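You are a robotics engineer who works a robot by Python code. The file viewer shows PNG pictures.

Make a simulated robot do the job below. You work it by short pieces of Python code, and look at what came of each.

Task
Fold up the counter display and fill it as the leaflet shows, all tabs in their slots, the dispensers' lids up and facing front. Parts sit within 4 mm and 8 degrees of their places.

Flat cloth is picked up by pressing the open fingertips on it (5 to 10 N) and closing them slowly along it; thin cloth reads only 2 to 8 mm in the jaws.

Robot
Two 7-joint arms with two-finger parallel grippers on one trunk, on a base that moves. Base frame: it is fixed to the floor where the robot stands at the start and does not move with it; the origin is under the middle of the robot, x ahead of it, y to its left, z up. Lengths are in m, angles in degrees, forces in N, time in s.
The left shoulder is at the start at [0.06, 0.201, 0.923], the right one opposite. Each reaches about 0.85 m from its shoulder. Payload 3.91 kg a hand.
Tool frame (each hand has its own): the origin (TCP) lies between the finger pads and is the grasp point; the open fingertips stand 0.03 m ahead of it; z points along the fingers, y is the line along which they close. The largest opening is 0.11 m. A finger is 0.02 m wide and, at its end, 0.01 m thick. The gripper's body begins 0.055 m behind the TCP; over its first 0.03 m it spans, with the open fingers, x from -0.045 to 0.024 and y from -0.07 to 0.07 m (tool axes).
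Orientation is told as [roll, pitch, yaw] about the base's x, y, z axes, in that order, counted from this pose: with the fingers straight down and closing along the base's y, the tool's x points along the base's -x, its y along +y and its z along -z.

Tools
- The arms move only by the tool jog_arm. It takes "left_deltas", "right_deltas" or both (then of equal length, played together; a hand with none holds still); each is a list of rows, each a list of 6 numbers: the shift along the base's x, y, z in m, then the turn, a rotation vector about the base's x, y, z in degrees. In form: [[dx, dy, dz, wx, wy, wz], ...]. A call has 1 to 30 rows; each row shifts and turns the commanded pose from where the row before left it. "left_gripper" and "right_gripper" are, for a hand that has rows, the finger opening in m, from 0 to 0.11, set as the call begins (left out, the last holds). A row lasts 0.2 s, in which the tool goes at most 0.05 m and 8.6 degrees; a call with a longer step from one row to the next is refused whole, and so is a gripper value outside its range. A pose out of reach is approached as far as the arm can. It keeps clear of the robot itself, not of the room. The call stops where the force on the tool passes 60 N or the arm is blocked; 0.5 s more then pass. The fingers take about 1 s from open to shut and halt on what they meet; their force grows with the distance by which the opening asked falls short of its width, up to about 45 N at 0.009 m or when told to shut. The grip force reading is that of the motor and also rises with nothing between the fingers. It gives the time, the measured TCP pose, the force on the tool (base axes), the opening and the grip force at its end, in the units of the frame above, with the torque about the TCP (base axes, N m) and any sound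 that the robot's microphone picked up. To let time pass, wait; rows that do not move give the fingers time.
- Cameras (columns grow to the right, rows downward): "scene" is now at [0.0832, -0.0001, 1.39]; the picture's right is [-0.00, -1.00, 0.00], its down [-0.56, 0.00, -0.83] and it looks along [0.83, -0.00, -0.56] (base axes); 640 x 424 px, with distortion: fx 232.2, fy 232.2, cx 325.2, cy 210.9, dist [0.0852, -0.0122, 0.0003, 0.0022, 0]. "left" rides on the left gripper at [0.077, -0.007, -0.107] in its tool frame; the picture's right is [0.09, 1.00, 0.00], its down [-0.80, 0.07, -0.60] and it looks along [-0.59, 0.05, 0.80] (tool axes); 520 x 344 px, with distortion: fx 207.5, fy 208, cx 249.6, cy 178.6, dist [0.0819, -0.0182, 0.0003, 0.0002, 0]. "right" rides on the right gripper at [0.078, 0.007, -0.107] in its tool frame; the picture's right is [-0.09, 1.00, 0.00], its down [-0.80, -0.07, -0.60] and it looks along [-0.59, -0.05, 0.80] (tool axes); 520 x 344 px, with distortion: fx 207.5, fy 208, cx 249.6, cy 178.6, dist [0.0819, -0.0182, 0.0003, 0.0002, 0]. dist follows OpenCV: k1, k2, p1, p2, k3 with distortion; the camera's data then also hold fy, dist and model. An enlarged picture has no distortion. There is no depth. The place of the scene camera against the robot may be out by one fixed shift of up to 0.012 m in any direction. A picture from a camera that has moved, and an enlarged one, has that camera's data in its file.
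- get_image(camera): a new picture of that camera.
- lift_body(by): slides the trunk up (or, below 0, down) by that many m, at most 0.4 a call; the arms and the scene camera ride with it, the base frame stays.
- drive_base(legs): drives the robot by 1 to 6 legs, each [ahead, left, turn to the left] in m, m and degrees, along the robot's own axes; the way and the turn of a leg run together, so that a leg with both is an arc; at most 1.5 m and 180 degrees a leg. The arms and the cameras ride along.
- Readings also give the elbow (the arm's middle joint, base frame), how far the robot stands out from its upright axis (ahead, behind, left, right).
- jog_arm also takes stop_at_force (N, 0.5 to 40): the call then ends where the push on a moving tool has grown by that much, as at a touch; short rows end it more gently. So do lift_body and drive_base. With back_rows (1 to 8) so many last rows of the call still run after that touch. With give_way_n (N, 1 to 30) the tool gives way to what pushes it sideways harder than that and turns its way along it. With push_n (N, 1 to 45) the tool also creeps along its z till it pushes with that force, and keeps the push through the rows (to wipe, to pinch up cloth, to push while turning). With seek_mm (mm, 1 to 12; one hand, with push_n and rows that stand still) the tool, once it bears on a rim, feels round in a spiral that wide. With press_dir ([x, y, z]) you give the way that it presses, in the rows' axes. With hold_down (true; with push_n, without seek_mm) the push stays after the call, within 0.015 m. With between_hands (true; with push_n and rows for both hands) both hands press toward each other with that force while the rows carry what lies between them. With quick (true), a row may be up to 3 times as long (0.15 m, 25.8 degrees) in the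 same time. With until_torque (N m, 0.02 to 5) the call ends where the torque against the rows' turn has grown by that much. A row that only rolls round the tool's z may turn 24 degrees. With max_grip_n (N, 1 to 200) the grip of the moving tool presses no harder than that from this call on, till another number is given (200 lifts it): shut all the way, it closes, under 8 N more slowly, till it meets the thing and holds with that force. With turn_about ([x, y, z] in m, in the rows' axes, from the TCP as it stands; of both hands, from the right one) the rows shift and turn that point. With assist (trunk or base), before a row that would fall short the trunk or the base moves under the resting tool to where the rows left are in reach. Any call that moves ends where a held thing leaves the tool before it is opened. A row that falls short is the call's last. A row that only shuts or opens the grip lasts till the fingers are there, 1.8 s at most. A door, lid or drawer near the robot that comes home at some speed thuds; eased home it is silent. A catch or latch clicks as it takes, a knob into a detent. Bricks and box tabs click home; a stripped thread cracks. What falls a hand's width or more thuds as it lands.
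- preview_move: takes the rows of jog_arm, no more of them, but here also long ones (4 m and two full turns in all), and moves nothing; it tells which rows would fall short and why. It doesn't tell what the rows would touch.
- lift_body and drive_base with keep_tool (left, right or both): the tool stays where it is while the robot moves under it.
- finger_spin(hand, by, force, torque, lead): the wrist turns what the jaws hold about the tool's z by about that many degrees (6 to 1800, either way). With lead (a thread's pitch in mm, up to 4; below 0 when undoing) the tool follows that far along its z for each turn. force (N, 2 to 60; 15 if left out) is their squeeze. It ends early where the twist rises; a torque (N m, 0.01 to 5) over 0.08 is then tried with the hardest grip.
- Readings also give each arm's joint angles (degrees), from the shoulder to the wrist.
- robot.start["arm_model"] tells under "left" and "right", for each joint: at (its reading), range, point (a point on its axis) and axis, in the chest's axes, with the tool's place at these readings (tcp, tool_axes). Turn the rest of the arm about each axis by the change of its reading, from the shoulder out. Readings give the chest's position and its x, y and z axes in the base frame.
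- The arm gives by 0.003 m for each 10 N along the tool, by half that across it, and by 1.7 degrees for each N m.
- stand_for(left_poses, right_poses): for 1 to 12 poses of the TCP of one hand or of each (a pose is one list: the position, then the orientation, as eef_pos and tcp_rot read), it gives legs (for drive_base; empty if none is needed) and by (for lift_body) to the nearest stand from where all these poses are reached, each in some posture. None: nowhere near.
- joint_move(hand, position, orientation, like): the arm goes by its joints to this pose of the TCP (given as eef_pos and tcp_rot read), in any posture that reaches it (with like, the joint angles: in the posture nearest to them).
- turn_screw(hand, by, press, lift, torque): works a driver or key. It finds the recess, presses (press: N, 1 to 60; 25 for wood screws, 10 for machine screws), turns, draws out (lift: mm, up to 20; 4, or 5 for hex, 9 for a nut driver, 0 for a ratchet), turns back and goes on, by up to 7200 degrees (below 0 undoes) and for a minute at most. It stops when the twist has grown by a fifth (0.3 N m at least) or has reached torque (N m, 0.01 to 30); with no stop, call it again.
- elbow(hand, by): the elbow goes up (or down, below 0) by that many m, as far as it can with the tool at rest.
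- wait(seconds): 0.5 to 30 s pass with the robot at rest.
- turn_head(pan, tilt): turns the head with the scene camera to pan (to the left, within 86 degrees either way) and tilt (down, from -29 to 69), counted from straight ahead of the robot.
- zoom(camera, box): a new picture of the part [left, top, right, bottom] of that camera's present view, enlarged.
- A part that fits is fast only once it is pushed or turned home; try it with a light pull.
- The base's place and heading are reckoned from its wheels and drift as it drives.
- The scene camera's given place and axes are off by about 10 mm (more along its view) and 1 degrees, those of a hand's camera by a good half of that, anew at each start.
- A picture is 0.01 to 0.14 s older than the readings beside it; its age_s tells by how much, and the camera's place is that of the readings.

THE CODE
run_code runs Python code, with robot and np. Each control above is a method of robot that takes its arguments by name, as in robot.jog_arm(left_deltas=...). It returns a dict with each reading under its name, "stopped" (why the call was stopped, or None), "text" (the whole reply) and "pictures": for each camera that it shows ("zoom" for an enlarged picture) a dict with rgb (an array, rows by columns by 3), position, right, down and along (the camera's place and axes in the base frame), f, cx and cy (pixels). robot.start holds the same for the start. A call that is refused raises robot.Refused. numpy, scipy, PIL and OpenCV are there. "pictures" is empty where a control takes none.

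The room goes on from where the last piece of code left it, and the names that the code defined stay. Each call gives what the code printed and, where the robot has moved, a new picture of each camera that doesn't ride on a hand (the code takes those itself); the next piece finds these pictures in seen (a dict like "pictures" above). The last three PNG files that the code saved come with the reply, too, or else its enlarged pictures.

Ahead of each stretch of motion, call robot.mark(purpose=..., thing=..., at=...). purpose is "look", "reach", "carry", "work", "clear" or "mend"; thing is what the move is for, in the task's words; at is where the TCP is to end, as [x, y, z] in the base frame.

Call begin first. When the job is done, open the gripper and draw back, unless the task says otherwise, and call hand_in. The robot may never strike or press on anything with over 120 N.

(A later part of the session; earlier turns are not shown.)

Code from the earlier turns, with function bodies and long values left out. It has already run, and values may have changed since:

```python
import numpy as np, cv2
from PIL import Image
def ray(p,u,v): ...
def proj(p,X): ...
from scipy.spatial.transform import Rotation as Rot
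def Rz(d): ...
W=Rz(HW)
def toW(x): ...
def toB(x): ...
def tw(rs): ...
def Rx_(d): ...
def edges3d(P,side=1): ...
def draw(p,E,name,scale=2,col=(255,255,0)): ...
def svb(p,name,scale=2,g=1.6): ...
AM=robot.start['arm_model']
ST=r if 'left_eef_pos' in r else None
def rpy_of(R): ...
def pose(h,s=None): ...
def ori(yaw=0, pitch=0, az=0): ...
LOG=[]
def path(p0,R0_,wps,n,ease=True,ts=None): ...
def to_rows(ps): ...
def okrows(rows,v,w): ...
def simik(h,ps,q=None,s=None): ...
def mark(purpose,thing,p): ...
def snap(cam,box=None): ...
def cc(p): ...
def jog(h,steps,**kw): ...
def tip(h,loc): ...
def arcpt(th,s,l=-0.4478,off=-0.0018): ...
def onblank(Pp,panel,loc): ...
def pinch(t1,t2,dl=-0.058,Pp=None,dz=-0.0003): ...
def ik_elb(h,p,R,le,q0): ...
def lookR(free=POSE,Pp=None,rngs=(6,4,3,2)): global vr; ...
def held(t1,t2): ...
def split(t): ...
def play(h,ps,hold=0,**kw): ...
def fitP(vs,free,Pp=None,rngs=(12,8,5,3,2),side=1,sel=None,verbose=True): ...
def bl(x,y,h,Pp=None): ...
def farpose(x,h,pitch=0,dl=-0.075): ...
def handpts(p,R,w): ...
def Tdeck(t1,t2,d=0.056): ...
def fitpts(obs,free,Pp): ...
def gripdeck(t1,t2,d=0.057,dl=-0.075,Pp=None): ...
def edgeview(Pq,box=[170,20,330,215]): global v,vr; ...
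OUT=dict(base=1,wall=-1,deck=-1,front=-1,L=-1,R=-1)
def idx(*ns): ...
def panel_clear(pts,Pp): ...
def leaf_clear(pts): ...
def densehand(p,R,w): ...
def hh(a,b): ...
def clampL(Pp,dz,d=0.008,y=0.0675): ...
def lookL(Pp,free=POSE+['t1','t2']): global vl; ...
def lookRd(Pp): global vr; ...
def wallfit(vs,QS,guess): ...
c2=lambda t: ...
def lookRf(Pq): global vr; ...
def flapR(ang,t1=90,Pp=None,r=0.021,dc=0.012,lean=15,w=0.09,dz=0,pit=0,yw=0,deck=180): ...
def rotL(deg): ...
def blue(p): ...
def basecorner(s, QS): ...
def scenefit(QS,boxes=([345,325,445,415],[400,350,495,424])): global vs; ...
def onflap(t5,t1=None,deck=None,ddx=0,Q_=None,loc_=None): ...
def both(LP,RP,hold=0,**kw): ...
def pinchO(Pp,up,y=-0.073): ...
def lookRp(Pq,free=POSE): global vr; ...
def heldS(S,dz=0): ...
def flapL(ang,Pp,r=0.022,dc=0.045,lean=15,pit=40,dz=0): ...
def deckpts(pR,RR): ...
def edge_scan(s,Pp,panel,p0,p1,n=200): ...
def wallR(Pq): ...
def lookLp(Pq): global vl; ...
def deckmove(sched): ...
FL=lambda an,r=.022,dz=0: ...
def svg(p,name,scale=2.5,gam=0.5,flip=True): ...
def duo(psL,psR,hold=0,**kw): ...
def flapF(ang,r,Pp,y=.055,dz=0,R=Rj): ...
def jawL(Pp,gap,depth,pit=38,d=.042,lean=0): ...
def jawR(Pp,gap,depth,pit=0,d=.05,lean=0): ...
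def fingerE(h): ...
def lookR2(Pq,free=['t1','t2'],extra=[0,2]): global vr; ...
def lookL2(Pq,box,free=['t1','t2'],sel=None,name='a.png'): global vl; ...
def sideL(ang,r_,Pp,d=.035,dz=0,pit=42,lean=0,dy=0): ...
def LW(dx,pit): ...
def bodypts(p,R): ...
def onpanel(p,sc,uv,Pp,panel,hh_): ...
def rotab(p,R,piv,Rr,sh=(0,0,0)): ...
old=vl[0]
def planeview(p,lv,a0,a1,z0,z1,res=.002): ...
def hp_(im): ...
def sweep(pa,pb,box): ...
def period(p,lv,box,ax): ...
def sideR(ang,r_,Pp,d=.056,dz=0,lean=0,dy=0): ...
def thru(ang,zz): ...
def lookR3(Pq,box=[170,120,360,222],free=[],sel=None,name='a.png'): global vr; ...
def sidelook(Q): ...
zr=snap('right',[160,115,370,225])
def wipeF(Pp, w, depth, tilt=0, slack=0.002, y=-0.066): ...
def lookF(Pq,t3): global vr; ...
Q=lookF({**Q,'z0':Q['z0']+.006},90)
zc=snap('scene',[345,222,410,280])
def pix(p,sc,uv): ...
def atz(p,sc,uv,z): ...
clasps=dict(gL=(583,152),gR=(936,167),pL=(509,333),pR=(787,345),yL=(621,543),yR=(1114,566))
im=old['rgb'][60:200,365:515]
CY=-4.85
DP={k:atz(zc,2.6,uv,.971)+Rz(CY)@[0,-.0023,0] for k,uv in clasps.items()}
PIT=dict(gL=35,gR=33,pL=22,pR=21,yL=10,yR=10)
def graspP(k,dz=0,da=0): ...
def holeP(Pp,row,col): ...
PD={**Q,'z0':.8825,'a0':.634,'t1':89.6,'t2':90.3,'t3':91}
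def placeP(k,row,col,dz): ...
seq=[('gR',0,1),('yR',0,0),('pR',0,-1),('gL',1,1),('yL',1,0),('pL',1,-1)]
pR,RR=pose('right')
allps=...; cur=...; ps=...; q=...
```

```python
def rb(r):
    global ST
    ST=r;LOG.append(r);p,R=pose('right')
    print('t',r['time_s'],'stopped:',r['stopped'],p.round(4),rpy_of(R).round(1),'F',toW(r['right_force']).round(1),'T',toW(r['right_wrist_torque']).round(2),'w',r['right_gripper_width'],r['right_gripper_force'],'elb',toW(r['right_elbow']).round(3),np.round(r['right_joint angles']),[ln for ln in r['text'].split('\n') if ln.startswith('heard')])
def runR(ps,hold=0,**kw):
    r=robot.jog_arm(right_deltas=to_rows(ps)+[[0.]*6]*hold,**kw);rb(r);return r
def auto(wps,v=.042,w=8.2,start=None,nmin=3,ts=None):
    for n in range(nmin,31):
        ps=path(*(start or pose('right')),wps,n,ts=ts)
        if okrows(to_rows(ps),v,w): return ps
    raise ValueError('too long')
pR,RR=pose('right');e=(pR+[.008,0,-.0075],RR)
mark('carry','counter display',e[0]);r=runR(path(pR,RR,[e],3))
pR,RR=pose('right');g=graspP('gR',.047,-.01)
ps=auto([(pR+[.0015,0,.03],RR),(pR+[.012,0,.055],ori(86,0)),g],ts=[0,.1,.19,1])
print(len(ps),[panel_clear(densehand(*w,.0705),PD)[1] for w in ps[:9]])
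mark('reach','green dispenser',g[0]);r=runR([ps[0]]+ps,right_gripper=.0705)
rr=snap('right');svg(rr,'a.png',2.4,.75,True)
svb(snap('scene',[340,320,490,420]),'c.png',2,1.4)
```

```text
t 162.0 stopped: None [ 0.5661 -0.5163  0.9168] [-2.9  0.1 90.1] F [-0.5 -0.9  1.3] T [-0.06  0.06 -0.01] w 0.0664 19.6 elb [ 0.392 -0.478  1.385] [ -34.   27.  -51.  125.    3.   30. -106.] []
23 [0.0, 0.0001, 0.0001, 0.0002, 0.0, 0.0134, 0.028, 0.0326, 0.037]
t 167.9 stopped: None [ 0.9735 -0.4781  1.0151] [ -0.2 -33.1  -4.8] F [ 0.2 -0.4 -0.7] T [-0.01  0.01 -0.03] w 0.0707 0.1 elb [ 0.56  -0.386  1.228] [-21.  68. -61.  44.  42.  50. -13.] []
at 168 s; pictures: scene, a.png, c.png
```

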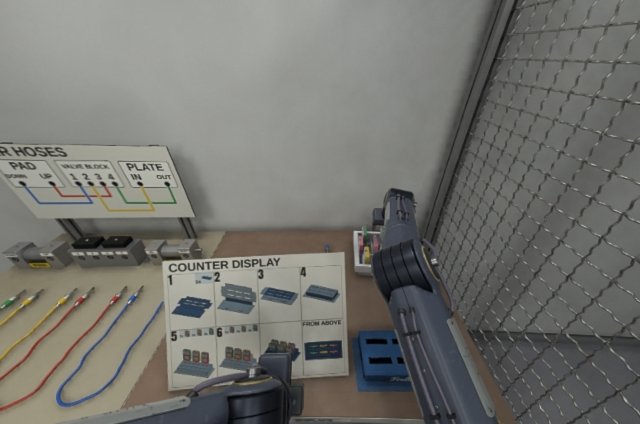

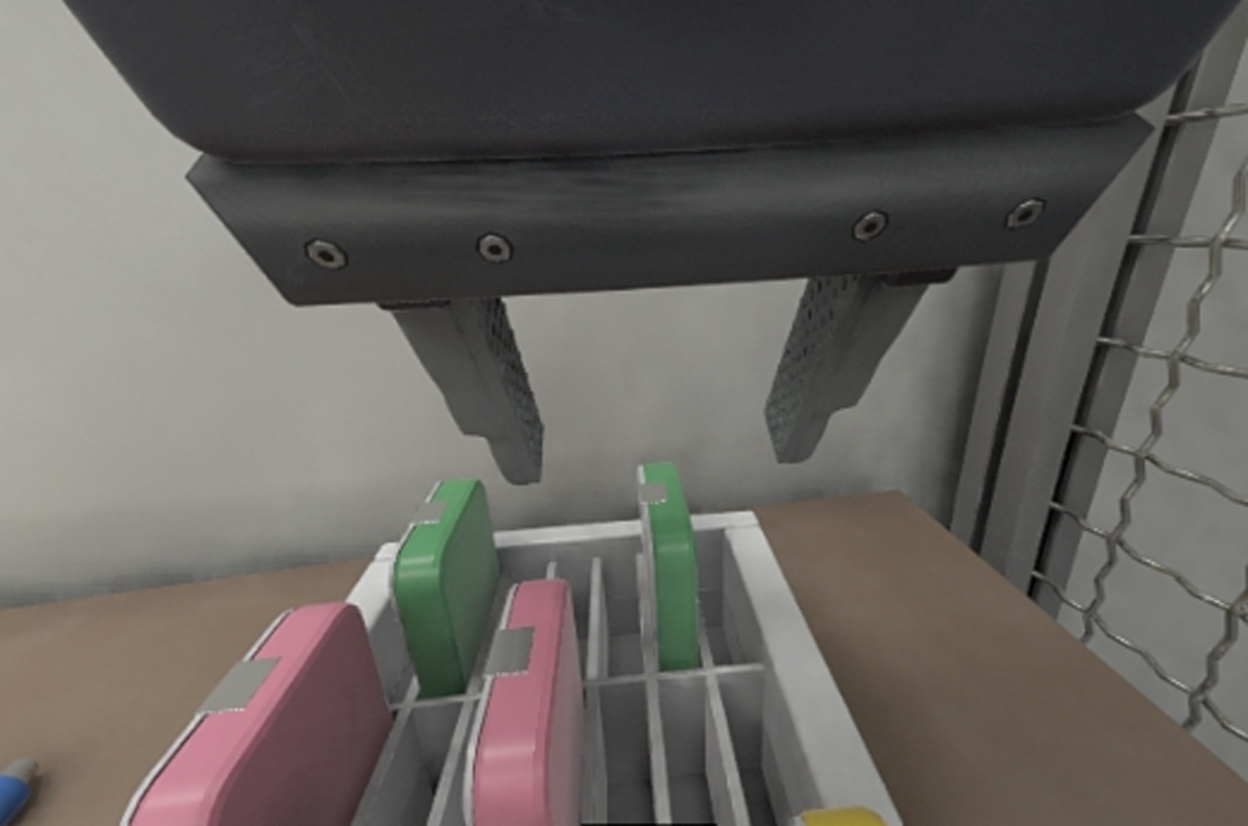

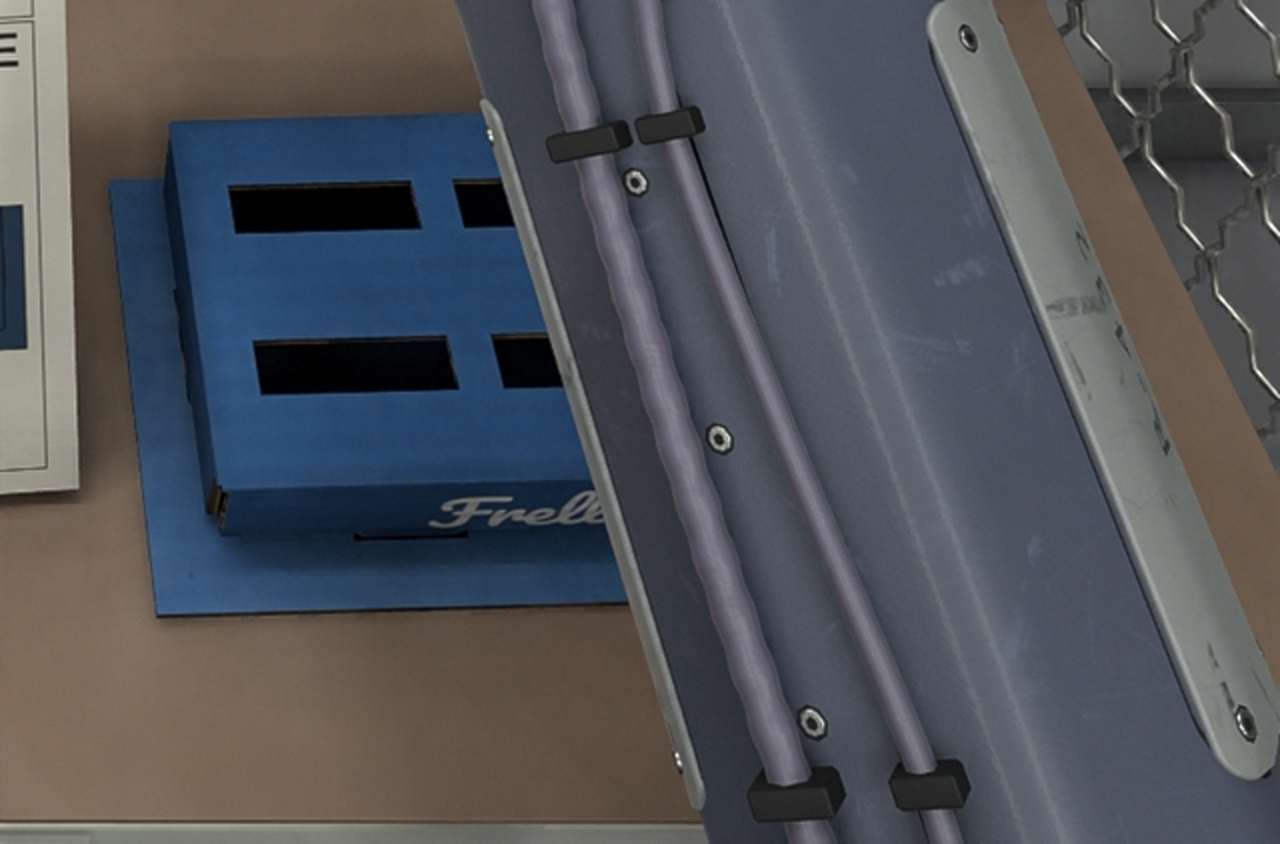

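```python
def unflip(uv,p,sc): H,Wd=p['rgb'].shape[:2];return (Wd*sc-1-uv[0],round(H*sc)-1-uv[1])
for k,uv in dict(gL=(430,511),gR=(652,492),pL=(239,684),pR=(509,650)).items():
    u=unflip(uv,rr,2.4);print(k,tw([pix(rr,2.4,u),pix(zc,2.6,clasps[k])]),atz(rr,2.4,u,.971).round(4))
DW_,DT_,DH_,DR_=.053,.012,.078,.009
def dispE(top,R,w=DW_,t=DT_,H=DH_,r=DR_):
    # frame: x along the width, y toward the lid, z up; origin = middle of the top face
    pts=[]
    for cx,cz,a0 in((w/2-r,-r,0),(-w/2+r,-r,90),(-w/2+r,-H+r,180),(w/2-r,-H+r,270)):
        pts+=[[cx+r*np.cos(np.radians(a0+a)),cz+r*np.sin(np.radians(a0+a))] for a in(0,30,60,90)]
    E=[[[a[0],y,a[1]],[b[0],y,b[1]]] for y in(t/2,-t/2) for a,b in zip(pts,pts[1:]+pts[:1])]
    return (top+np.array(E)@R.T)@W.T
z=snap('right',[190,0,420,165])
im=draw(cc(z),np.concatenate([dispE(DP[k],Rz(CY)) for k in('gL','gR','pL','pR')]),None,2.4);Image.fromarray(im[::-1,::-1]).save('a.png')
```

```text
gL (array([ 0.9977, -0.4047,  0.9702]), array([0.0001, 0.0001])) [ 0.9966 -0.4051  0.971 ]
gR (array([ 0.9873, -0.4751,  0.9732]), array([0., 0.])) [ 0.9908 -0.4756  0.971 ]
pL (array([ 0.9417, -0.3819,  0.9701]), array([0.0002, 0.0002])) [ 0.9411 -0.3825  0.971 ]
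pR (array([ 0.9365, -0.4354,  0.9708]), array([0.0004, 0.0004])) [ 0.9369 -0.4353  0.971 ]
at 168 s; pictures: a.png
```

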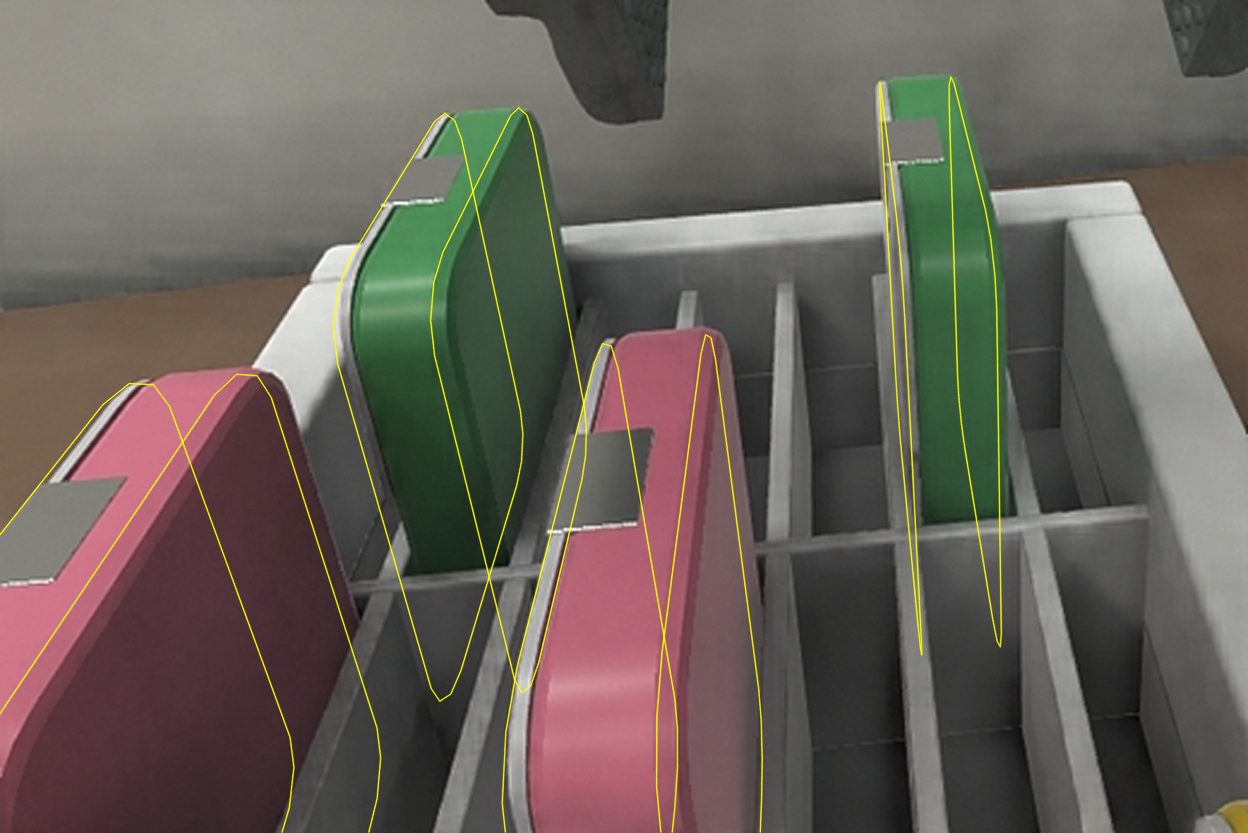

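```python
for k in DP: DP[k]=DP[k]+[.0007,-.0008,0]
def take(k):
    g=graspP(k);p,R=pose('right')
    mark('reach',NAME[k[0]],g[0])
    r=runR(auto([(g[0]+[-.001,0,.025],g[1]),g],nmin=5),right_gripper=.032)
    assert r['stopped'] is None and np.linalg.norm(r['right_force'])<3
    r=robot.jog_arm(right_deltas=[[0.]*6],right_gripper=.009);rb(r)
NAME=dict(g='green dispenser',y='yellow dispenser',p='pink dispenser')
print(graspP('gR')[0]);take('gR')
rr=snap('right');svg(rr,'a.png',2.4,.75,True)
```

```text
[ 0.983  -0.4785  0.969 ]
t 169.6 stopped: None [ 0.9837 -0.4747  0.9702] [ -0.2 -33.   -4.7] F [-0.5 -0.1 -0.7] T [-0.01  0.01  0.02] w 0.0313 0.0 elb [ 0.574 -0.389  1.205] [-18.  72. -59.  42.  42.  46. -13.] []
t 171.1 stopped: None [ 0.984  -0.4765  0.9698] [ -0.2 -32.8  -4.7] F [ 0.4 -0.5 -0.6] T [-0.    0.07 -0.04] w 0.0136 22.4 elb [ 0.57  -0.39   1.202] [-18.  72. -59.  42.  42.  46. -12.] []
at 171 s; pictures: scene, a.png
```

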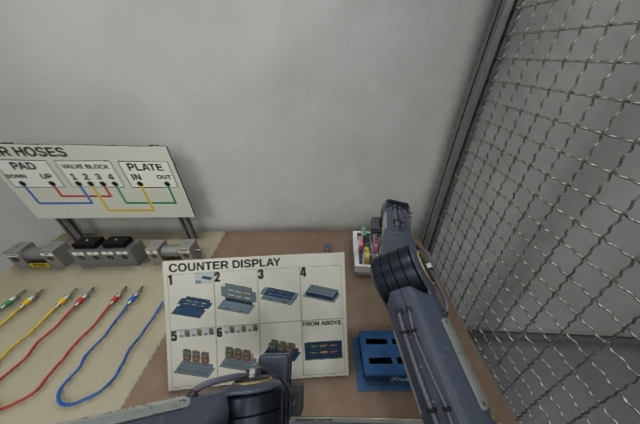

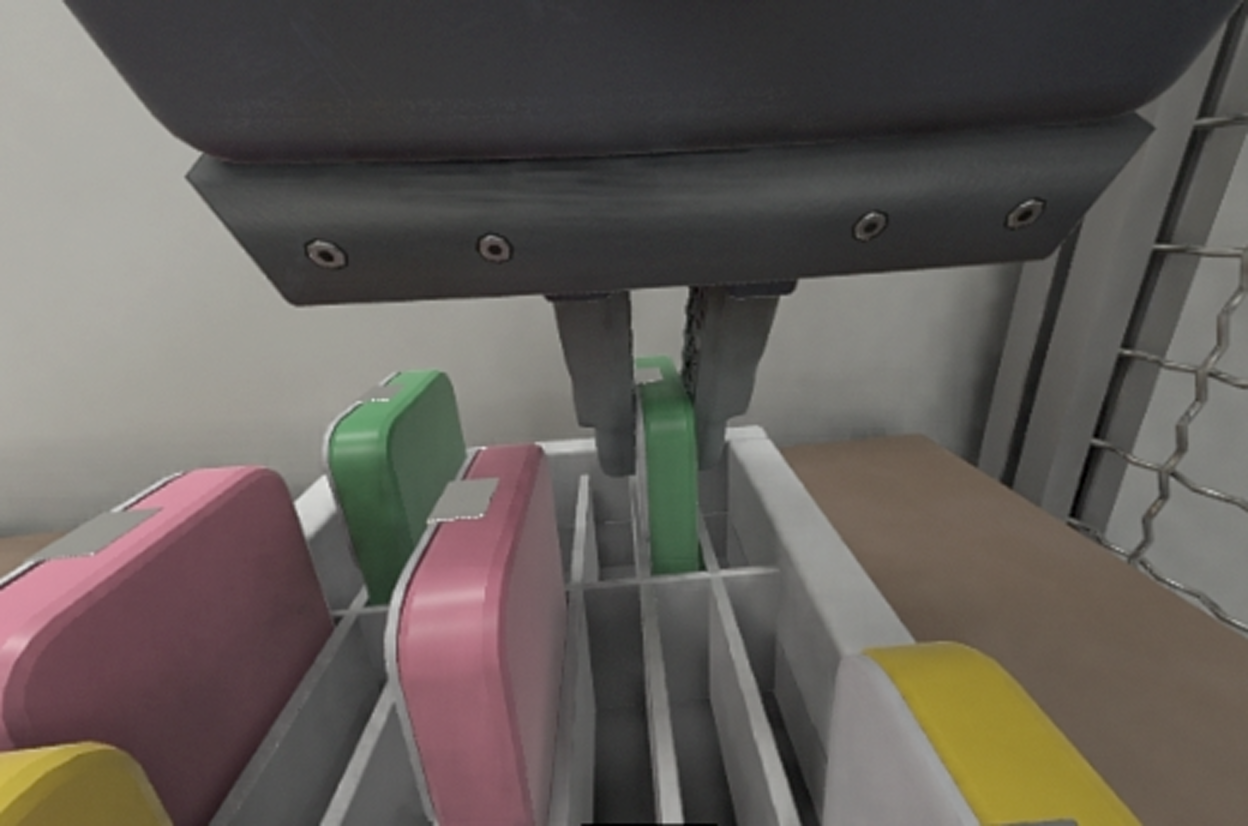

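```python
def holdnow(k):
    global HD_
    p,R=pose('right');t=R.T@(DP[k]-p);t[1]=-.0007;HD_=(t,ori(0,PIT[k]).T)
def tcp_disp(top,Rd): R=Rd@HD_[1].T;return top-R@HD_[0],R
def carry(k,row,col,clear):
    holdnow(k);p,R=pose('right');Rd=Rz(PD['yaw']+90)
    e=tcp_disp(holeP(PD,row,col)+[0,0,clear+DH_],Rd)
    zt=p[2]+.1;hi=np.r_[e[0][:2],zt-.005]
    ps=auto([(p+[0,0,.045],R),(p+[-.003,0,.094],R),(hi+[.004,0,0],e[1]),e],ts=[0,.08,.17,.89,1])
    mark('carry',NAME[k[0]],e[0]-[0,0,clear+.0318]);return runR(ps)
PD={**PD,'a0':.6345,'l0':-.4487,'yaw':.8}
r=carry('gR',0,1,.018)
def dispnow(): p,R=pose('right');return p+R@HD_[0],R@HD_[1]
rr=snap('right');draw(cc(rr),np.r_[edges3d(PD,OUT),dispE(*dispnow())],'a.png',2.4)
zs=snap('scene',[345,305,435,385]);draw(cc(zs),np.r_[edges3d(PD,OUT)[idx('deck')],dispE(*dispnow())],'c.png',2)
```

```text
t 176.4 stopped: None [ 0.6047 -0.3849  1.0082] [  0.  -33.   90.7] F [0.5 0.1 0.2] T [ 0.02  0.03 -0.01] w 0.0136 21.8 elb [ 0.375 -0.497  1.39 ] [ -31.   22.  -39.  113.   32.   56. -117.] []
at 176 s; pictures: scene, a.png, c.png
```

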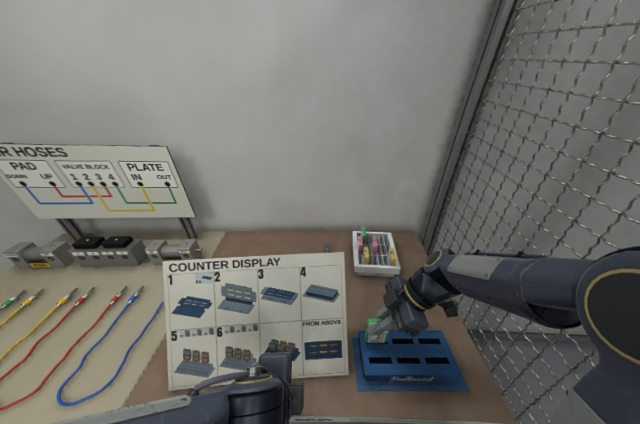

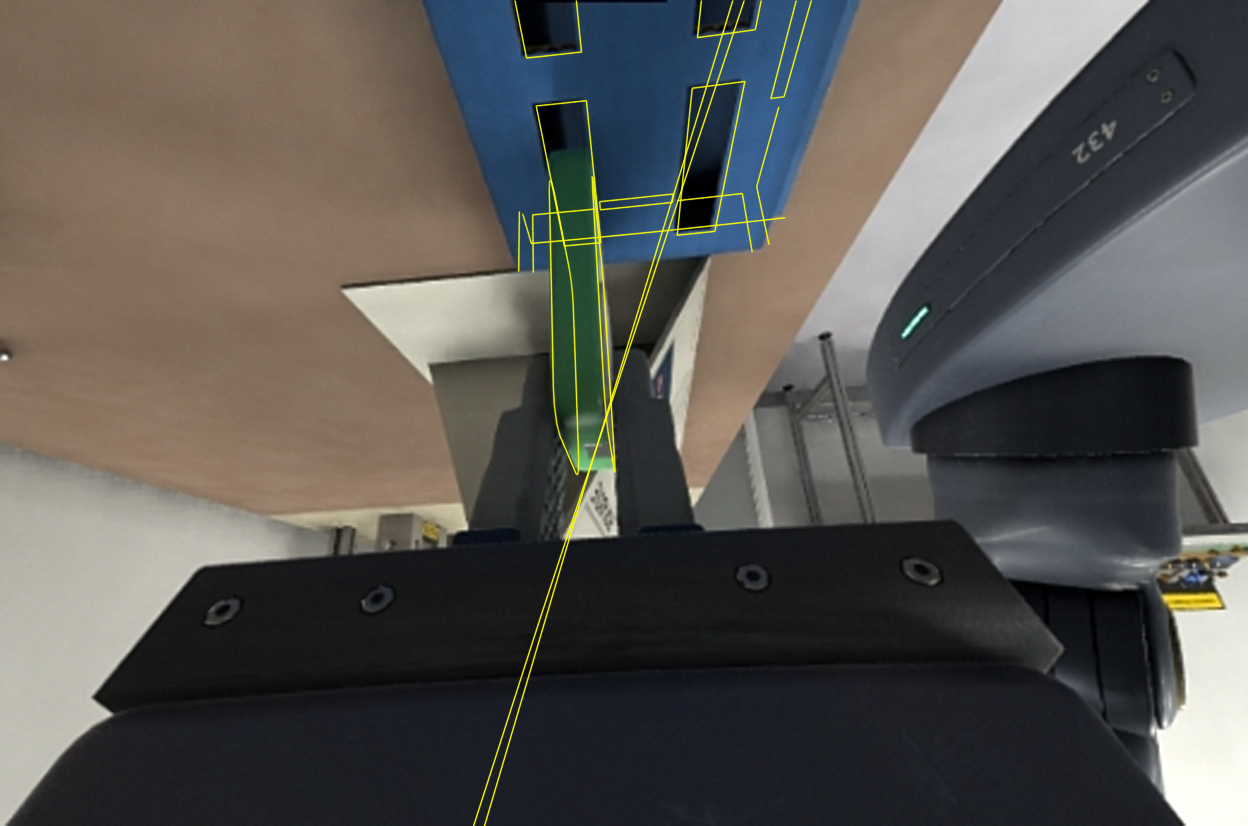

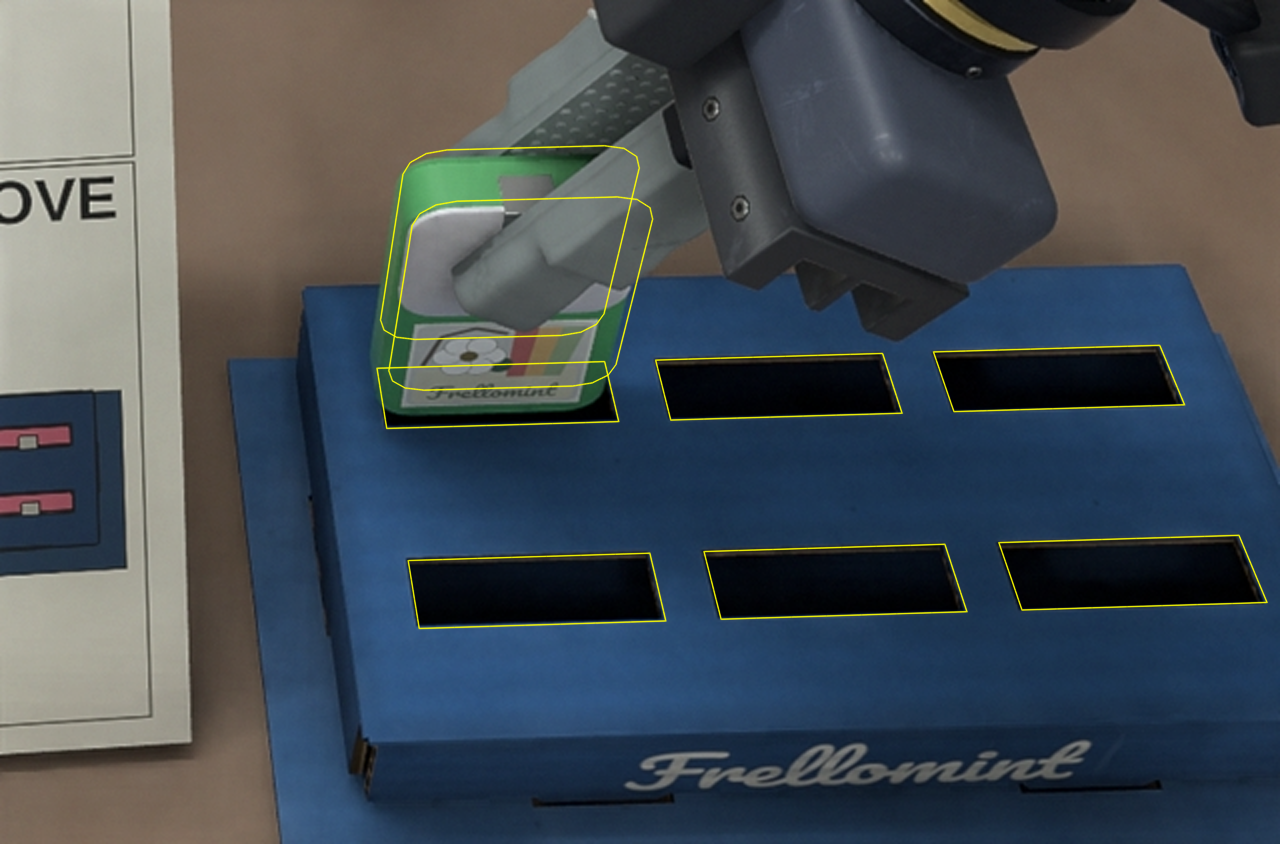

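```python
DH_=.087;DT_=.0125;DW_=.0535
def around(cam,X,hw,hh_):
    u,v=proj(cc(snap(cam)),toB(X))[0];Wd,H=(640,424) if cam=='scene' else (520,344)
    u=min(max(u,hw),Wd-hw);v=min(max(v,hh_),H-hh_);return snap(cam,[int(u-hw),int(v-hh_),int(u+hw),int(v+hh_)])
def check(row,col,fit=True):
    global PD,PS,zr,zs
    x=holeP(PD,row,col)
    zr=around('right',x+[-.005,-.012,.012],54,36);zs=around('scene',x+[0,0,.02],30,20)
    if fit:
        PD=fitP([cc(snap('right')),cc(around('right',x+[-.02,-.03,0],100,66))],['a0','l0','yaw'],PD,rngs=(6,4,3,2),side=OUT,sel=idx('deck'))
        PS=fitP([cc(snap('scene',[350,315,475,400]))],['a0','l0','yaw'],PD,rngs=(5,3,2,1),side=OUT,sel=idx('deck')+[0,1])
    hole=idx('deck')[(row*3+col+1)*4:][:4]
    t,Rd=dispnow();print('bottom-hole',(Rz(-PD['yaw'])@(t-Rd[:,2]*DH_-holeP(PD,row,col))).round(4),'tilt',Rot.from_matrix(Rd@Rz(-90-PD['yaw'])).as_rotvec(degrees=True).round(1))
    draw(cc(zr),np.r_[edges3d(PD,OUT)[hole],dispE(t,Rd,DW_,DT_,DH_)],'a.png',2.2)
    draw(cc(zs),np.r_[edges3d(PS,OUT)[hole],dispE(t+holeP(PS,row,col)-holeP(PD,row,col),Rd,DW_,DT_,DH_)],'c.png',1.8)
check(0,1)
```

```text
{'a0': 0.6355, 'l0': -0.4492, 'yaw': 0.7562} 0.2 169
{'a0': 0.6347, 'l0': -0.4485, 'yaw': 0.606} 0.09 295
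bottom-hole [-0.0024  0.0035  0.0081] tilt [ 0.  -0.  -0.1]
at 176 s; pictures: a.png, c.png
```

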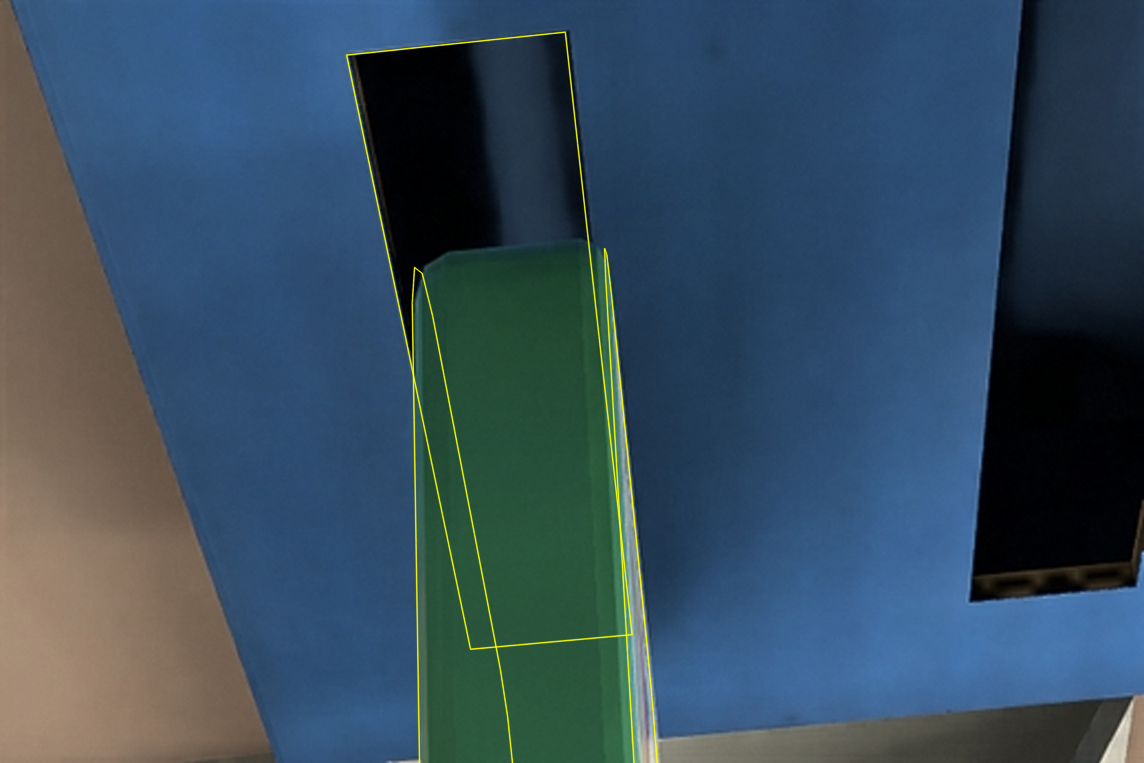

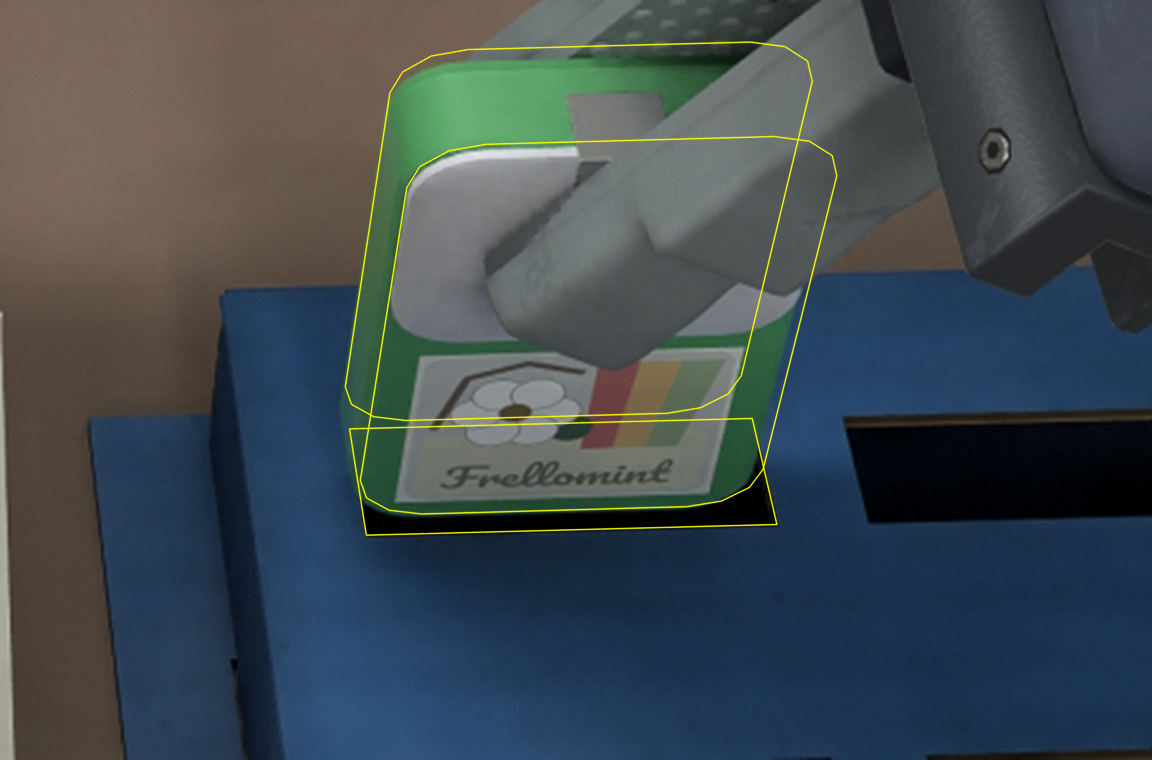

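```python
def offs(row,col):
    t,Rd=dispnow();return t-Rd[:,2]*DH_-holeP(PD,row,col)
def insert(k,row,col,bias=(0,0)):
    b=np.r_[bias,0];p,R=pose('right');o=offs(row,col)+b
    mark('carry',NAME[k[0]],p-o-[0,0,.0318])
    r=runR(path(p,R,[(p-o+[0,0,.0035],R)],2));p,R=pose('right');o=offs(row,col)+b;print('off',o.round(4))
    ps=[(p,R),(p-[o[0],o[1],.002],R)]+path(p-[o[0],o[1],.002],R,[(p-o-[0,0,.035],R)],8,ease=False)[1:]
    r=runR(ps,stop_at_force=4);print('off',offs(row,col).round(4))
insert('gR',0,1,(0,.0007))
check(0,1)
```

```text
t 177.1 stopped: None [ 0.6062 -0.3902  1.0034] [ -0.  -33.2  90.8] F [ 0.2  0.1 -0.6] T [-0.03  0.01  0.02] w 0.0136 21.9 elb [ 0.38  -0.495  1.389] [ -30.   22.  -39.  113.   33.   56. -118.] []
off [-0.0009 -0.0008  0.0033]
t 179.6 stopped: stopped in row 9 (right hand): the force on the tool changed by as much as was asked; the commanded pose now lies on the row's line, as far along as the tool got [ 0.6058 -0.3921  0.9687] [  0.1 -33.   90.7] F [-0.1  0.8 -0.3] T [-0.02  0.    0.  ] w 0.0136 22.4 elb [ 0.405 -0.493  1.38 ] [ -25.   26.  -36.  115.   36.   52. -124.] []
off [-0.0015 -0.0037 -0.0314]
{'a0': 0.6354, 'l0': -0.4473, 'yaw': 0.8871} 0.24 206
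{'a0': 0.6349, 'l0': -0.4488, 'yaw': 0.5943} 0.09 256
bottom-hole [-0.0013 -0.0055 -0.0314] tilt [-0.   0.1 -0.1]
at 180 s; pictures: scene, a.png, c.png
```

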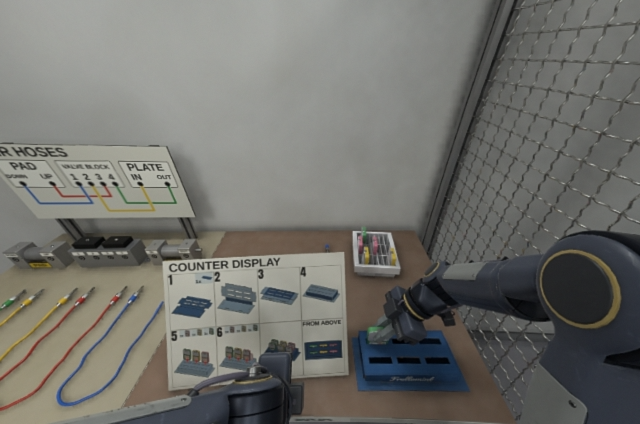

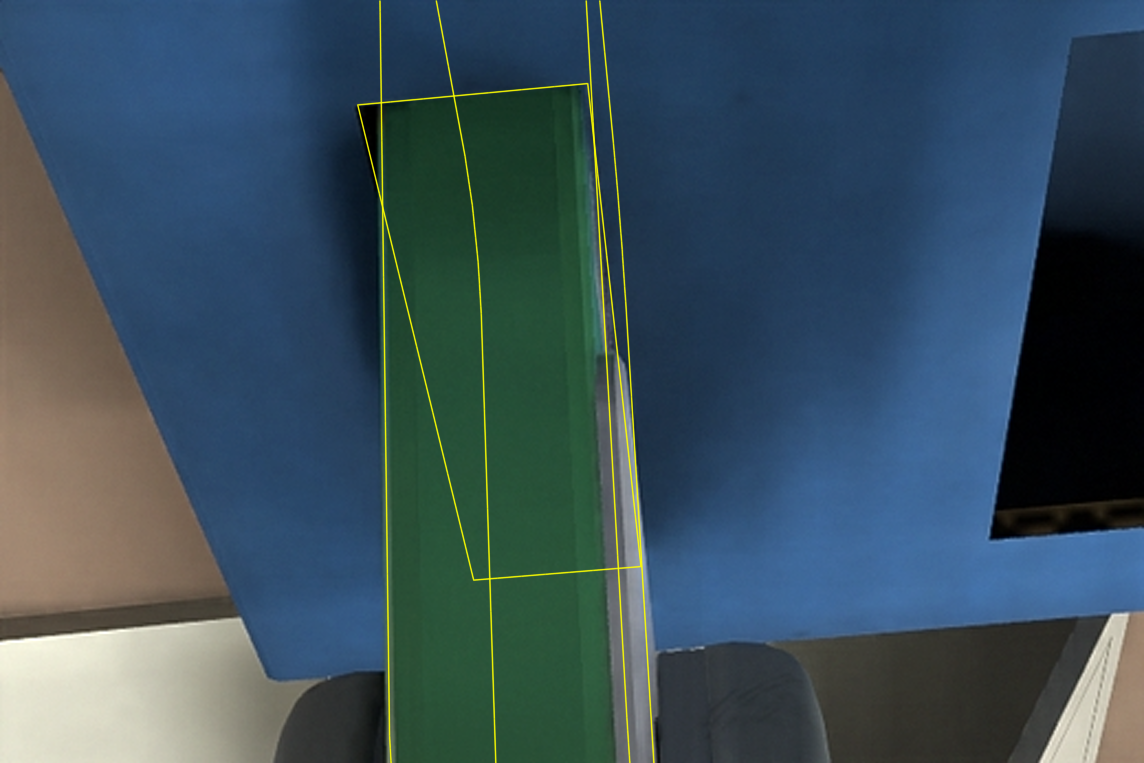

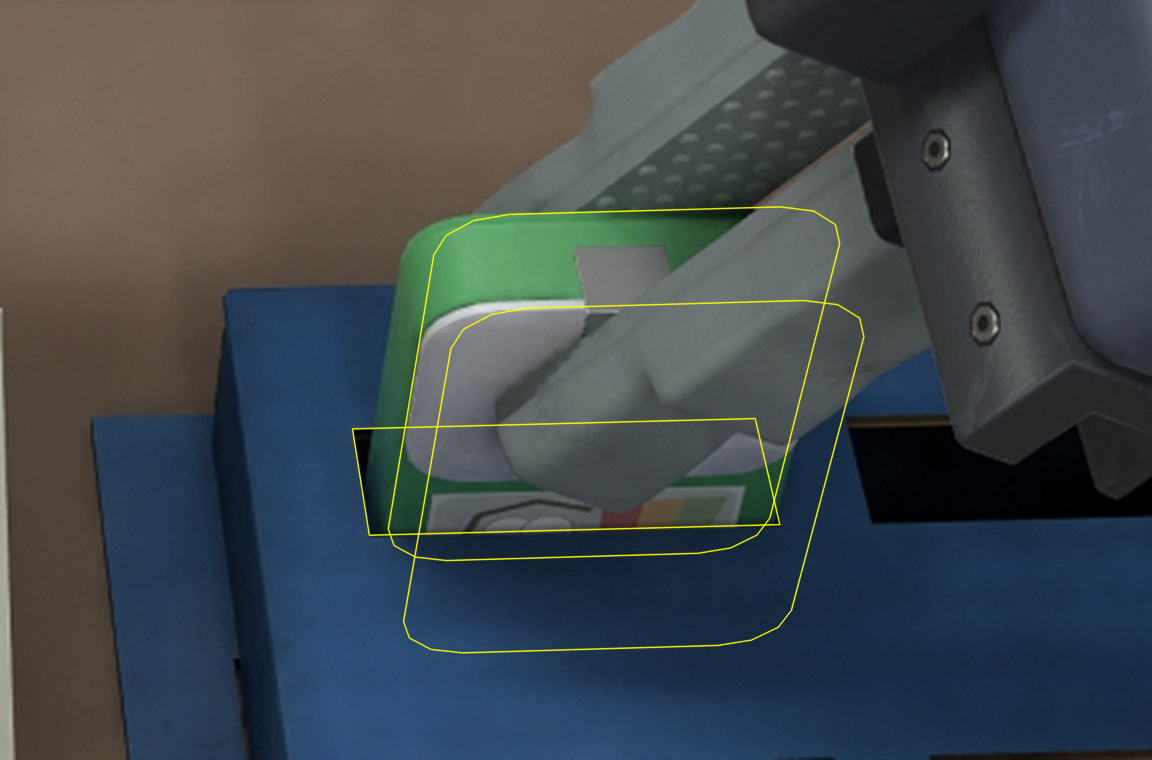

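```python
def cratecheck(keys,name='b.png'):
    z=snap('scene',[345,222,410,280]);draw(cc(z),np.concatenate([dispE(DP[k],Rz(CY),DW_,DT_,.03) for k in keys]),name,1.6)
    out={}
    for k in keys:
        u,v=proj(cc(zc),toB(DP[k]))[0];u2,v2=proj(cc(z),toB(DP[k]))[0];U,V=int(u),int(v)
        m=cv2.matchTemplate(z['rgb'][V-40:V+41,U-40:U+41],zc['rgb'][V-18:V+19,U-14:U+15],cv2.TM_CCOEFF_NORMED);_,s_,_,(x,y)=cv2.minMaxLoc(m)
        out[k]=(atz(z,1,(u+x-26,v+y-22),.971)-DP[k]).round(4),round(s_,2)
    print(out);return out
cratecheck(['yR','yL','pR','pL','gL'])
def fetch(k,w=.036):
    p,R=pose('right');g=graspP(k);g1=graspP(k,.047)
    ps=auto([(p+[0,0,.035],R),(p+[.004,0,.06],R),(g1[0]+[-.012,0,.012],g1[1]),g1],ts=[0,.08,.16,.93,1])
    mark('reach',NAME[k[0]],g[0]);r=runR([ps[0]]*2+ps,right_gripper=w)
fetch('yR')
def precheck(k):
    rr=snap('right');im=draw(cc(rr),dispE(DP[k],Rz(CY),DW_,DT_,.04),None,2);Image.fromarray(im[::-1,::-1]).save('a.png')
precheck('yR')
```

```text
{'yR': (array([-0.0006,  0.0017,  0.    ]), 0.99), 'yL': (array([-0.0013,  0.0022,  0.    ]), 0.97), 'pR': (array([-0.0007,  0.0023,  0.    ]), 0.98), 'pL': (array([-0.0007,  0.0022,  0.    ]), 0.96), 'gL': (array([-0.0008,  0.0029,  0.    ]), 0.97)}
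t 185.0 stopped: None [ 0.8746 -0.4831  1.0169] [ 0.2 -9.9 -5. ] F [0.5 0.4 0. ] T [ 0.02 -0.    0.01] w 0.0358 0.2 elb [ 0.538 -0.391  1.26 ] [-24.  62. -62.  50.  35.  73. -13.] []
at 185 s; pictures: scene, b.png, a.png
```

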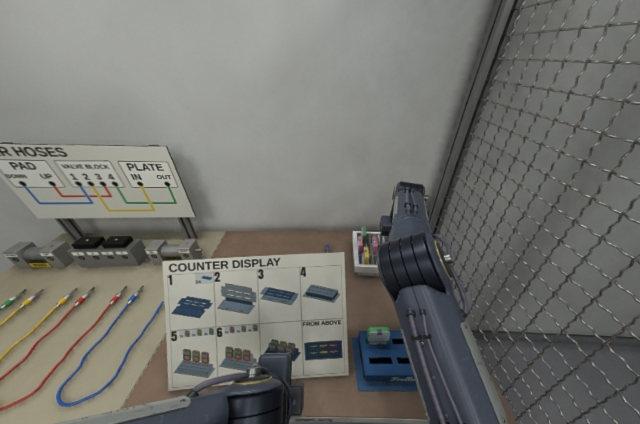

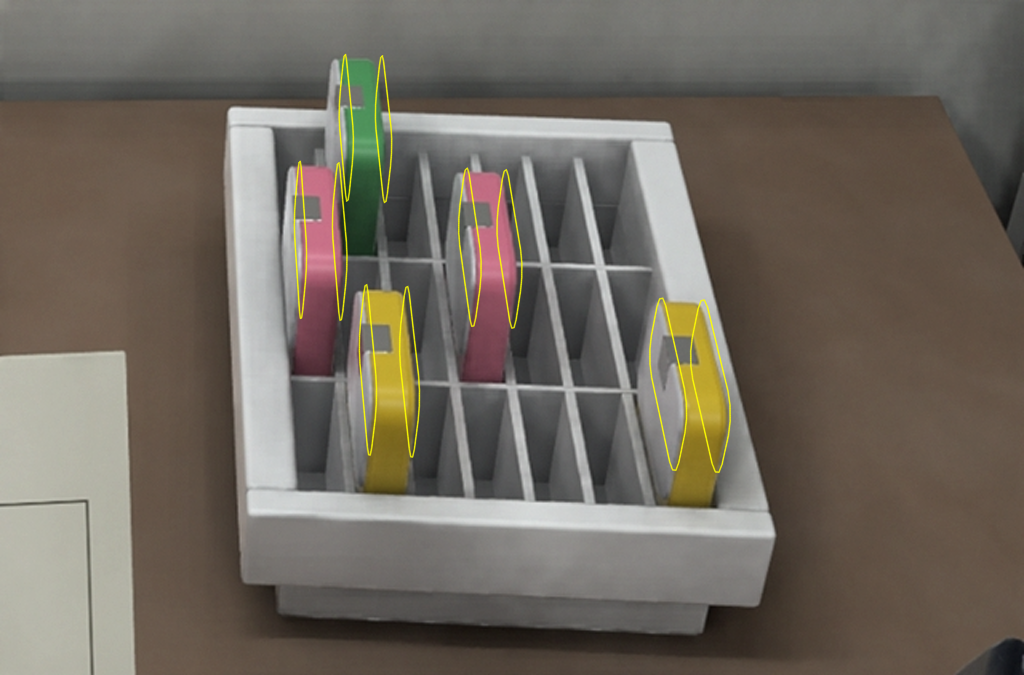

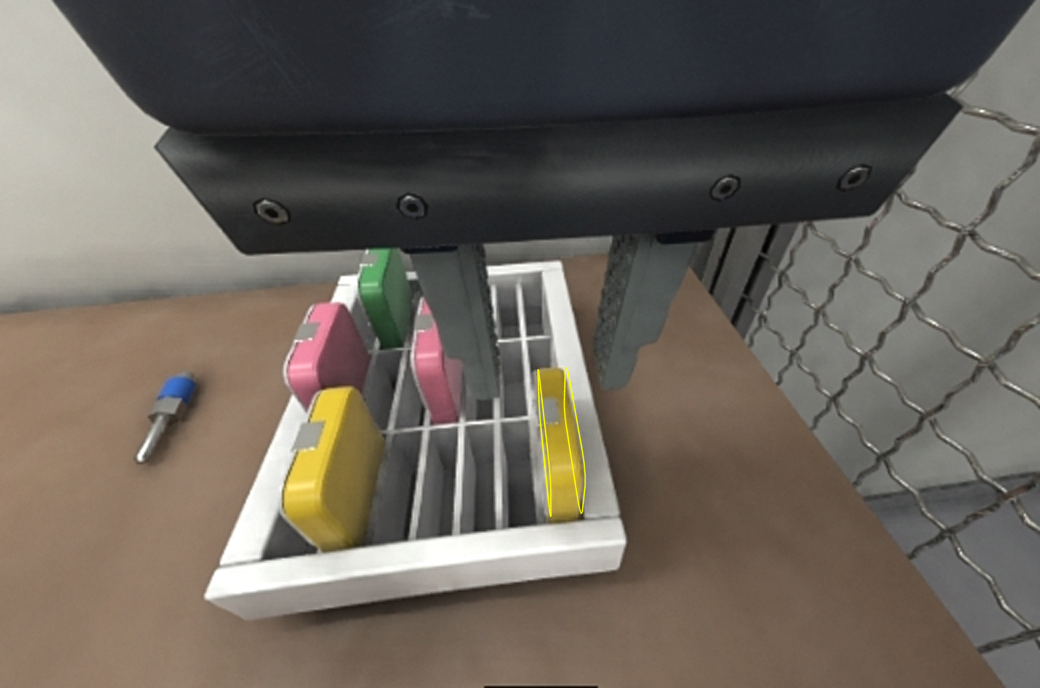

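```python
for k in DP: DP[k]=DP[k]+[0,.001,0]
def take(k):
    g=graspP(k);p,R=pose('right');g=(g[0]+[0,.0007,0],g[1])
    mark('reach',NAME[k[0]],g[0])
    r=runR(auto([(g[0]+[0,0,.025],g[1]),g],nmin=4))
    assert r['stopped'] is None and np.linalg.norm(r['right_force'])<3
    r=robot.jog_arm(right_deltas=[[0.]*6],right_gripper=.009);rb(r)
    assert .012<r['right_gripper_width']<.016 and np.linalg.norm(r['right_force'])<4
PD={**PD,'a0':.6353,'l0':-.4485,'yaw':.7}
take('yR');carry('yR',0,0,.009);check(0,0)
```

```text
t 186.4 stopped: None [ 0.8703 -0.4857  0.9696] [ -0.3 -10.   -4.9] F [-0.4 -0.2  0. ] T [ 0.01 -0.01  0.  ] w 0.0358 0.1 elb [ 0.546 -0.386  1.25 ] [-24.  64. -60.  56.  35.  65. -15.] []
t 187.8 stopped: None [ 0.8702 -0.4853  0.97  ] [ -0.2 -10.4  -4.9] F [ 0.4  0.  -0.1] T [ 0.    0.   -0.02] w 0.0138 22.4 elb [ 0.544 -0.385  1.254] [-24.  64. -60.  56.  35.  65. -15.] []
t 192.5 stopped: None [ 0.6071 -0.4547  1.0088] [  0.1 -10.   90.6] F [ 0.  -0.4 -0.3] T [ 0.01 -0.02 -0.02] w 0.0138 22.3 elb [ 0.356 -0.475  1.4  ] [ -45.   22.  -53.  111.    9.   55. -102.] []
{'a0': 0.6367, 'l0': -0.4488, 'yaw': 0.5521} 0.21 258
{'a0': 0.6348, 'l0': -0.449, 'yaw': 0.5928} 0.08 270
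bottom-hole [-0.0022 -0.002   0.0085] tilt [-0.   0.1  0.1]
at 193 s; pictures: scene, a.png, c.png
```

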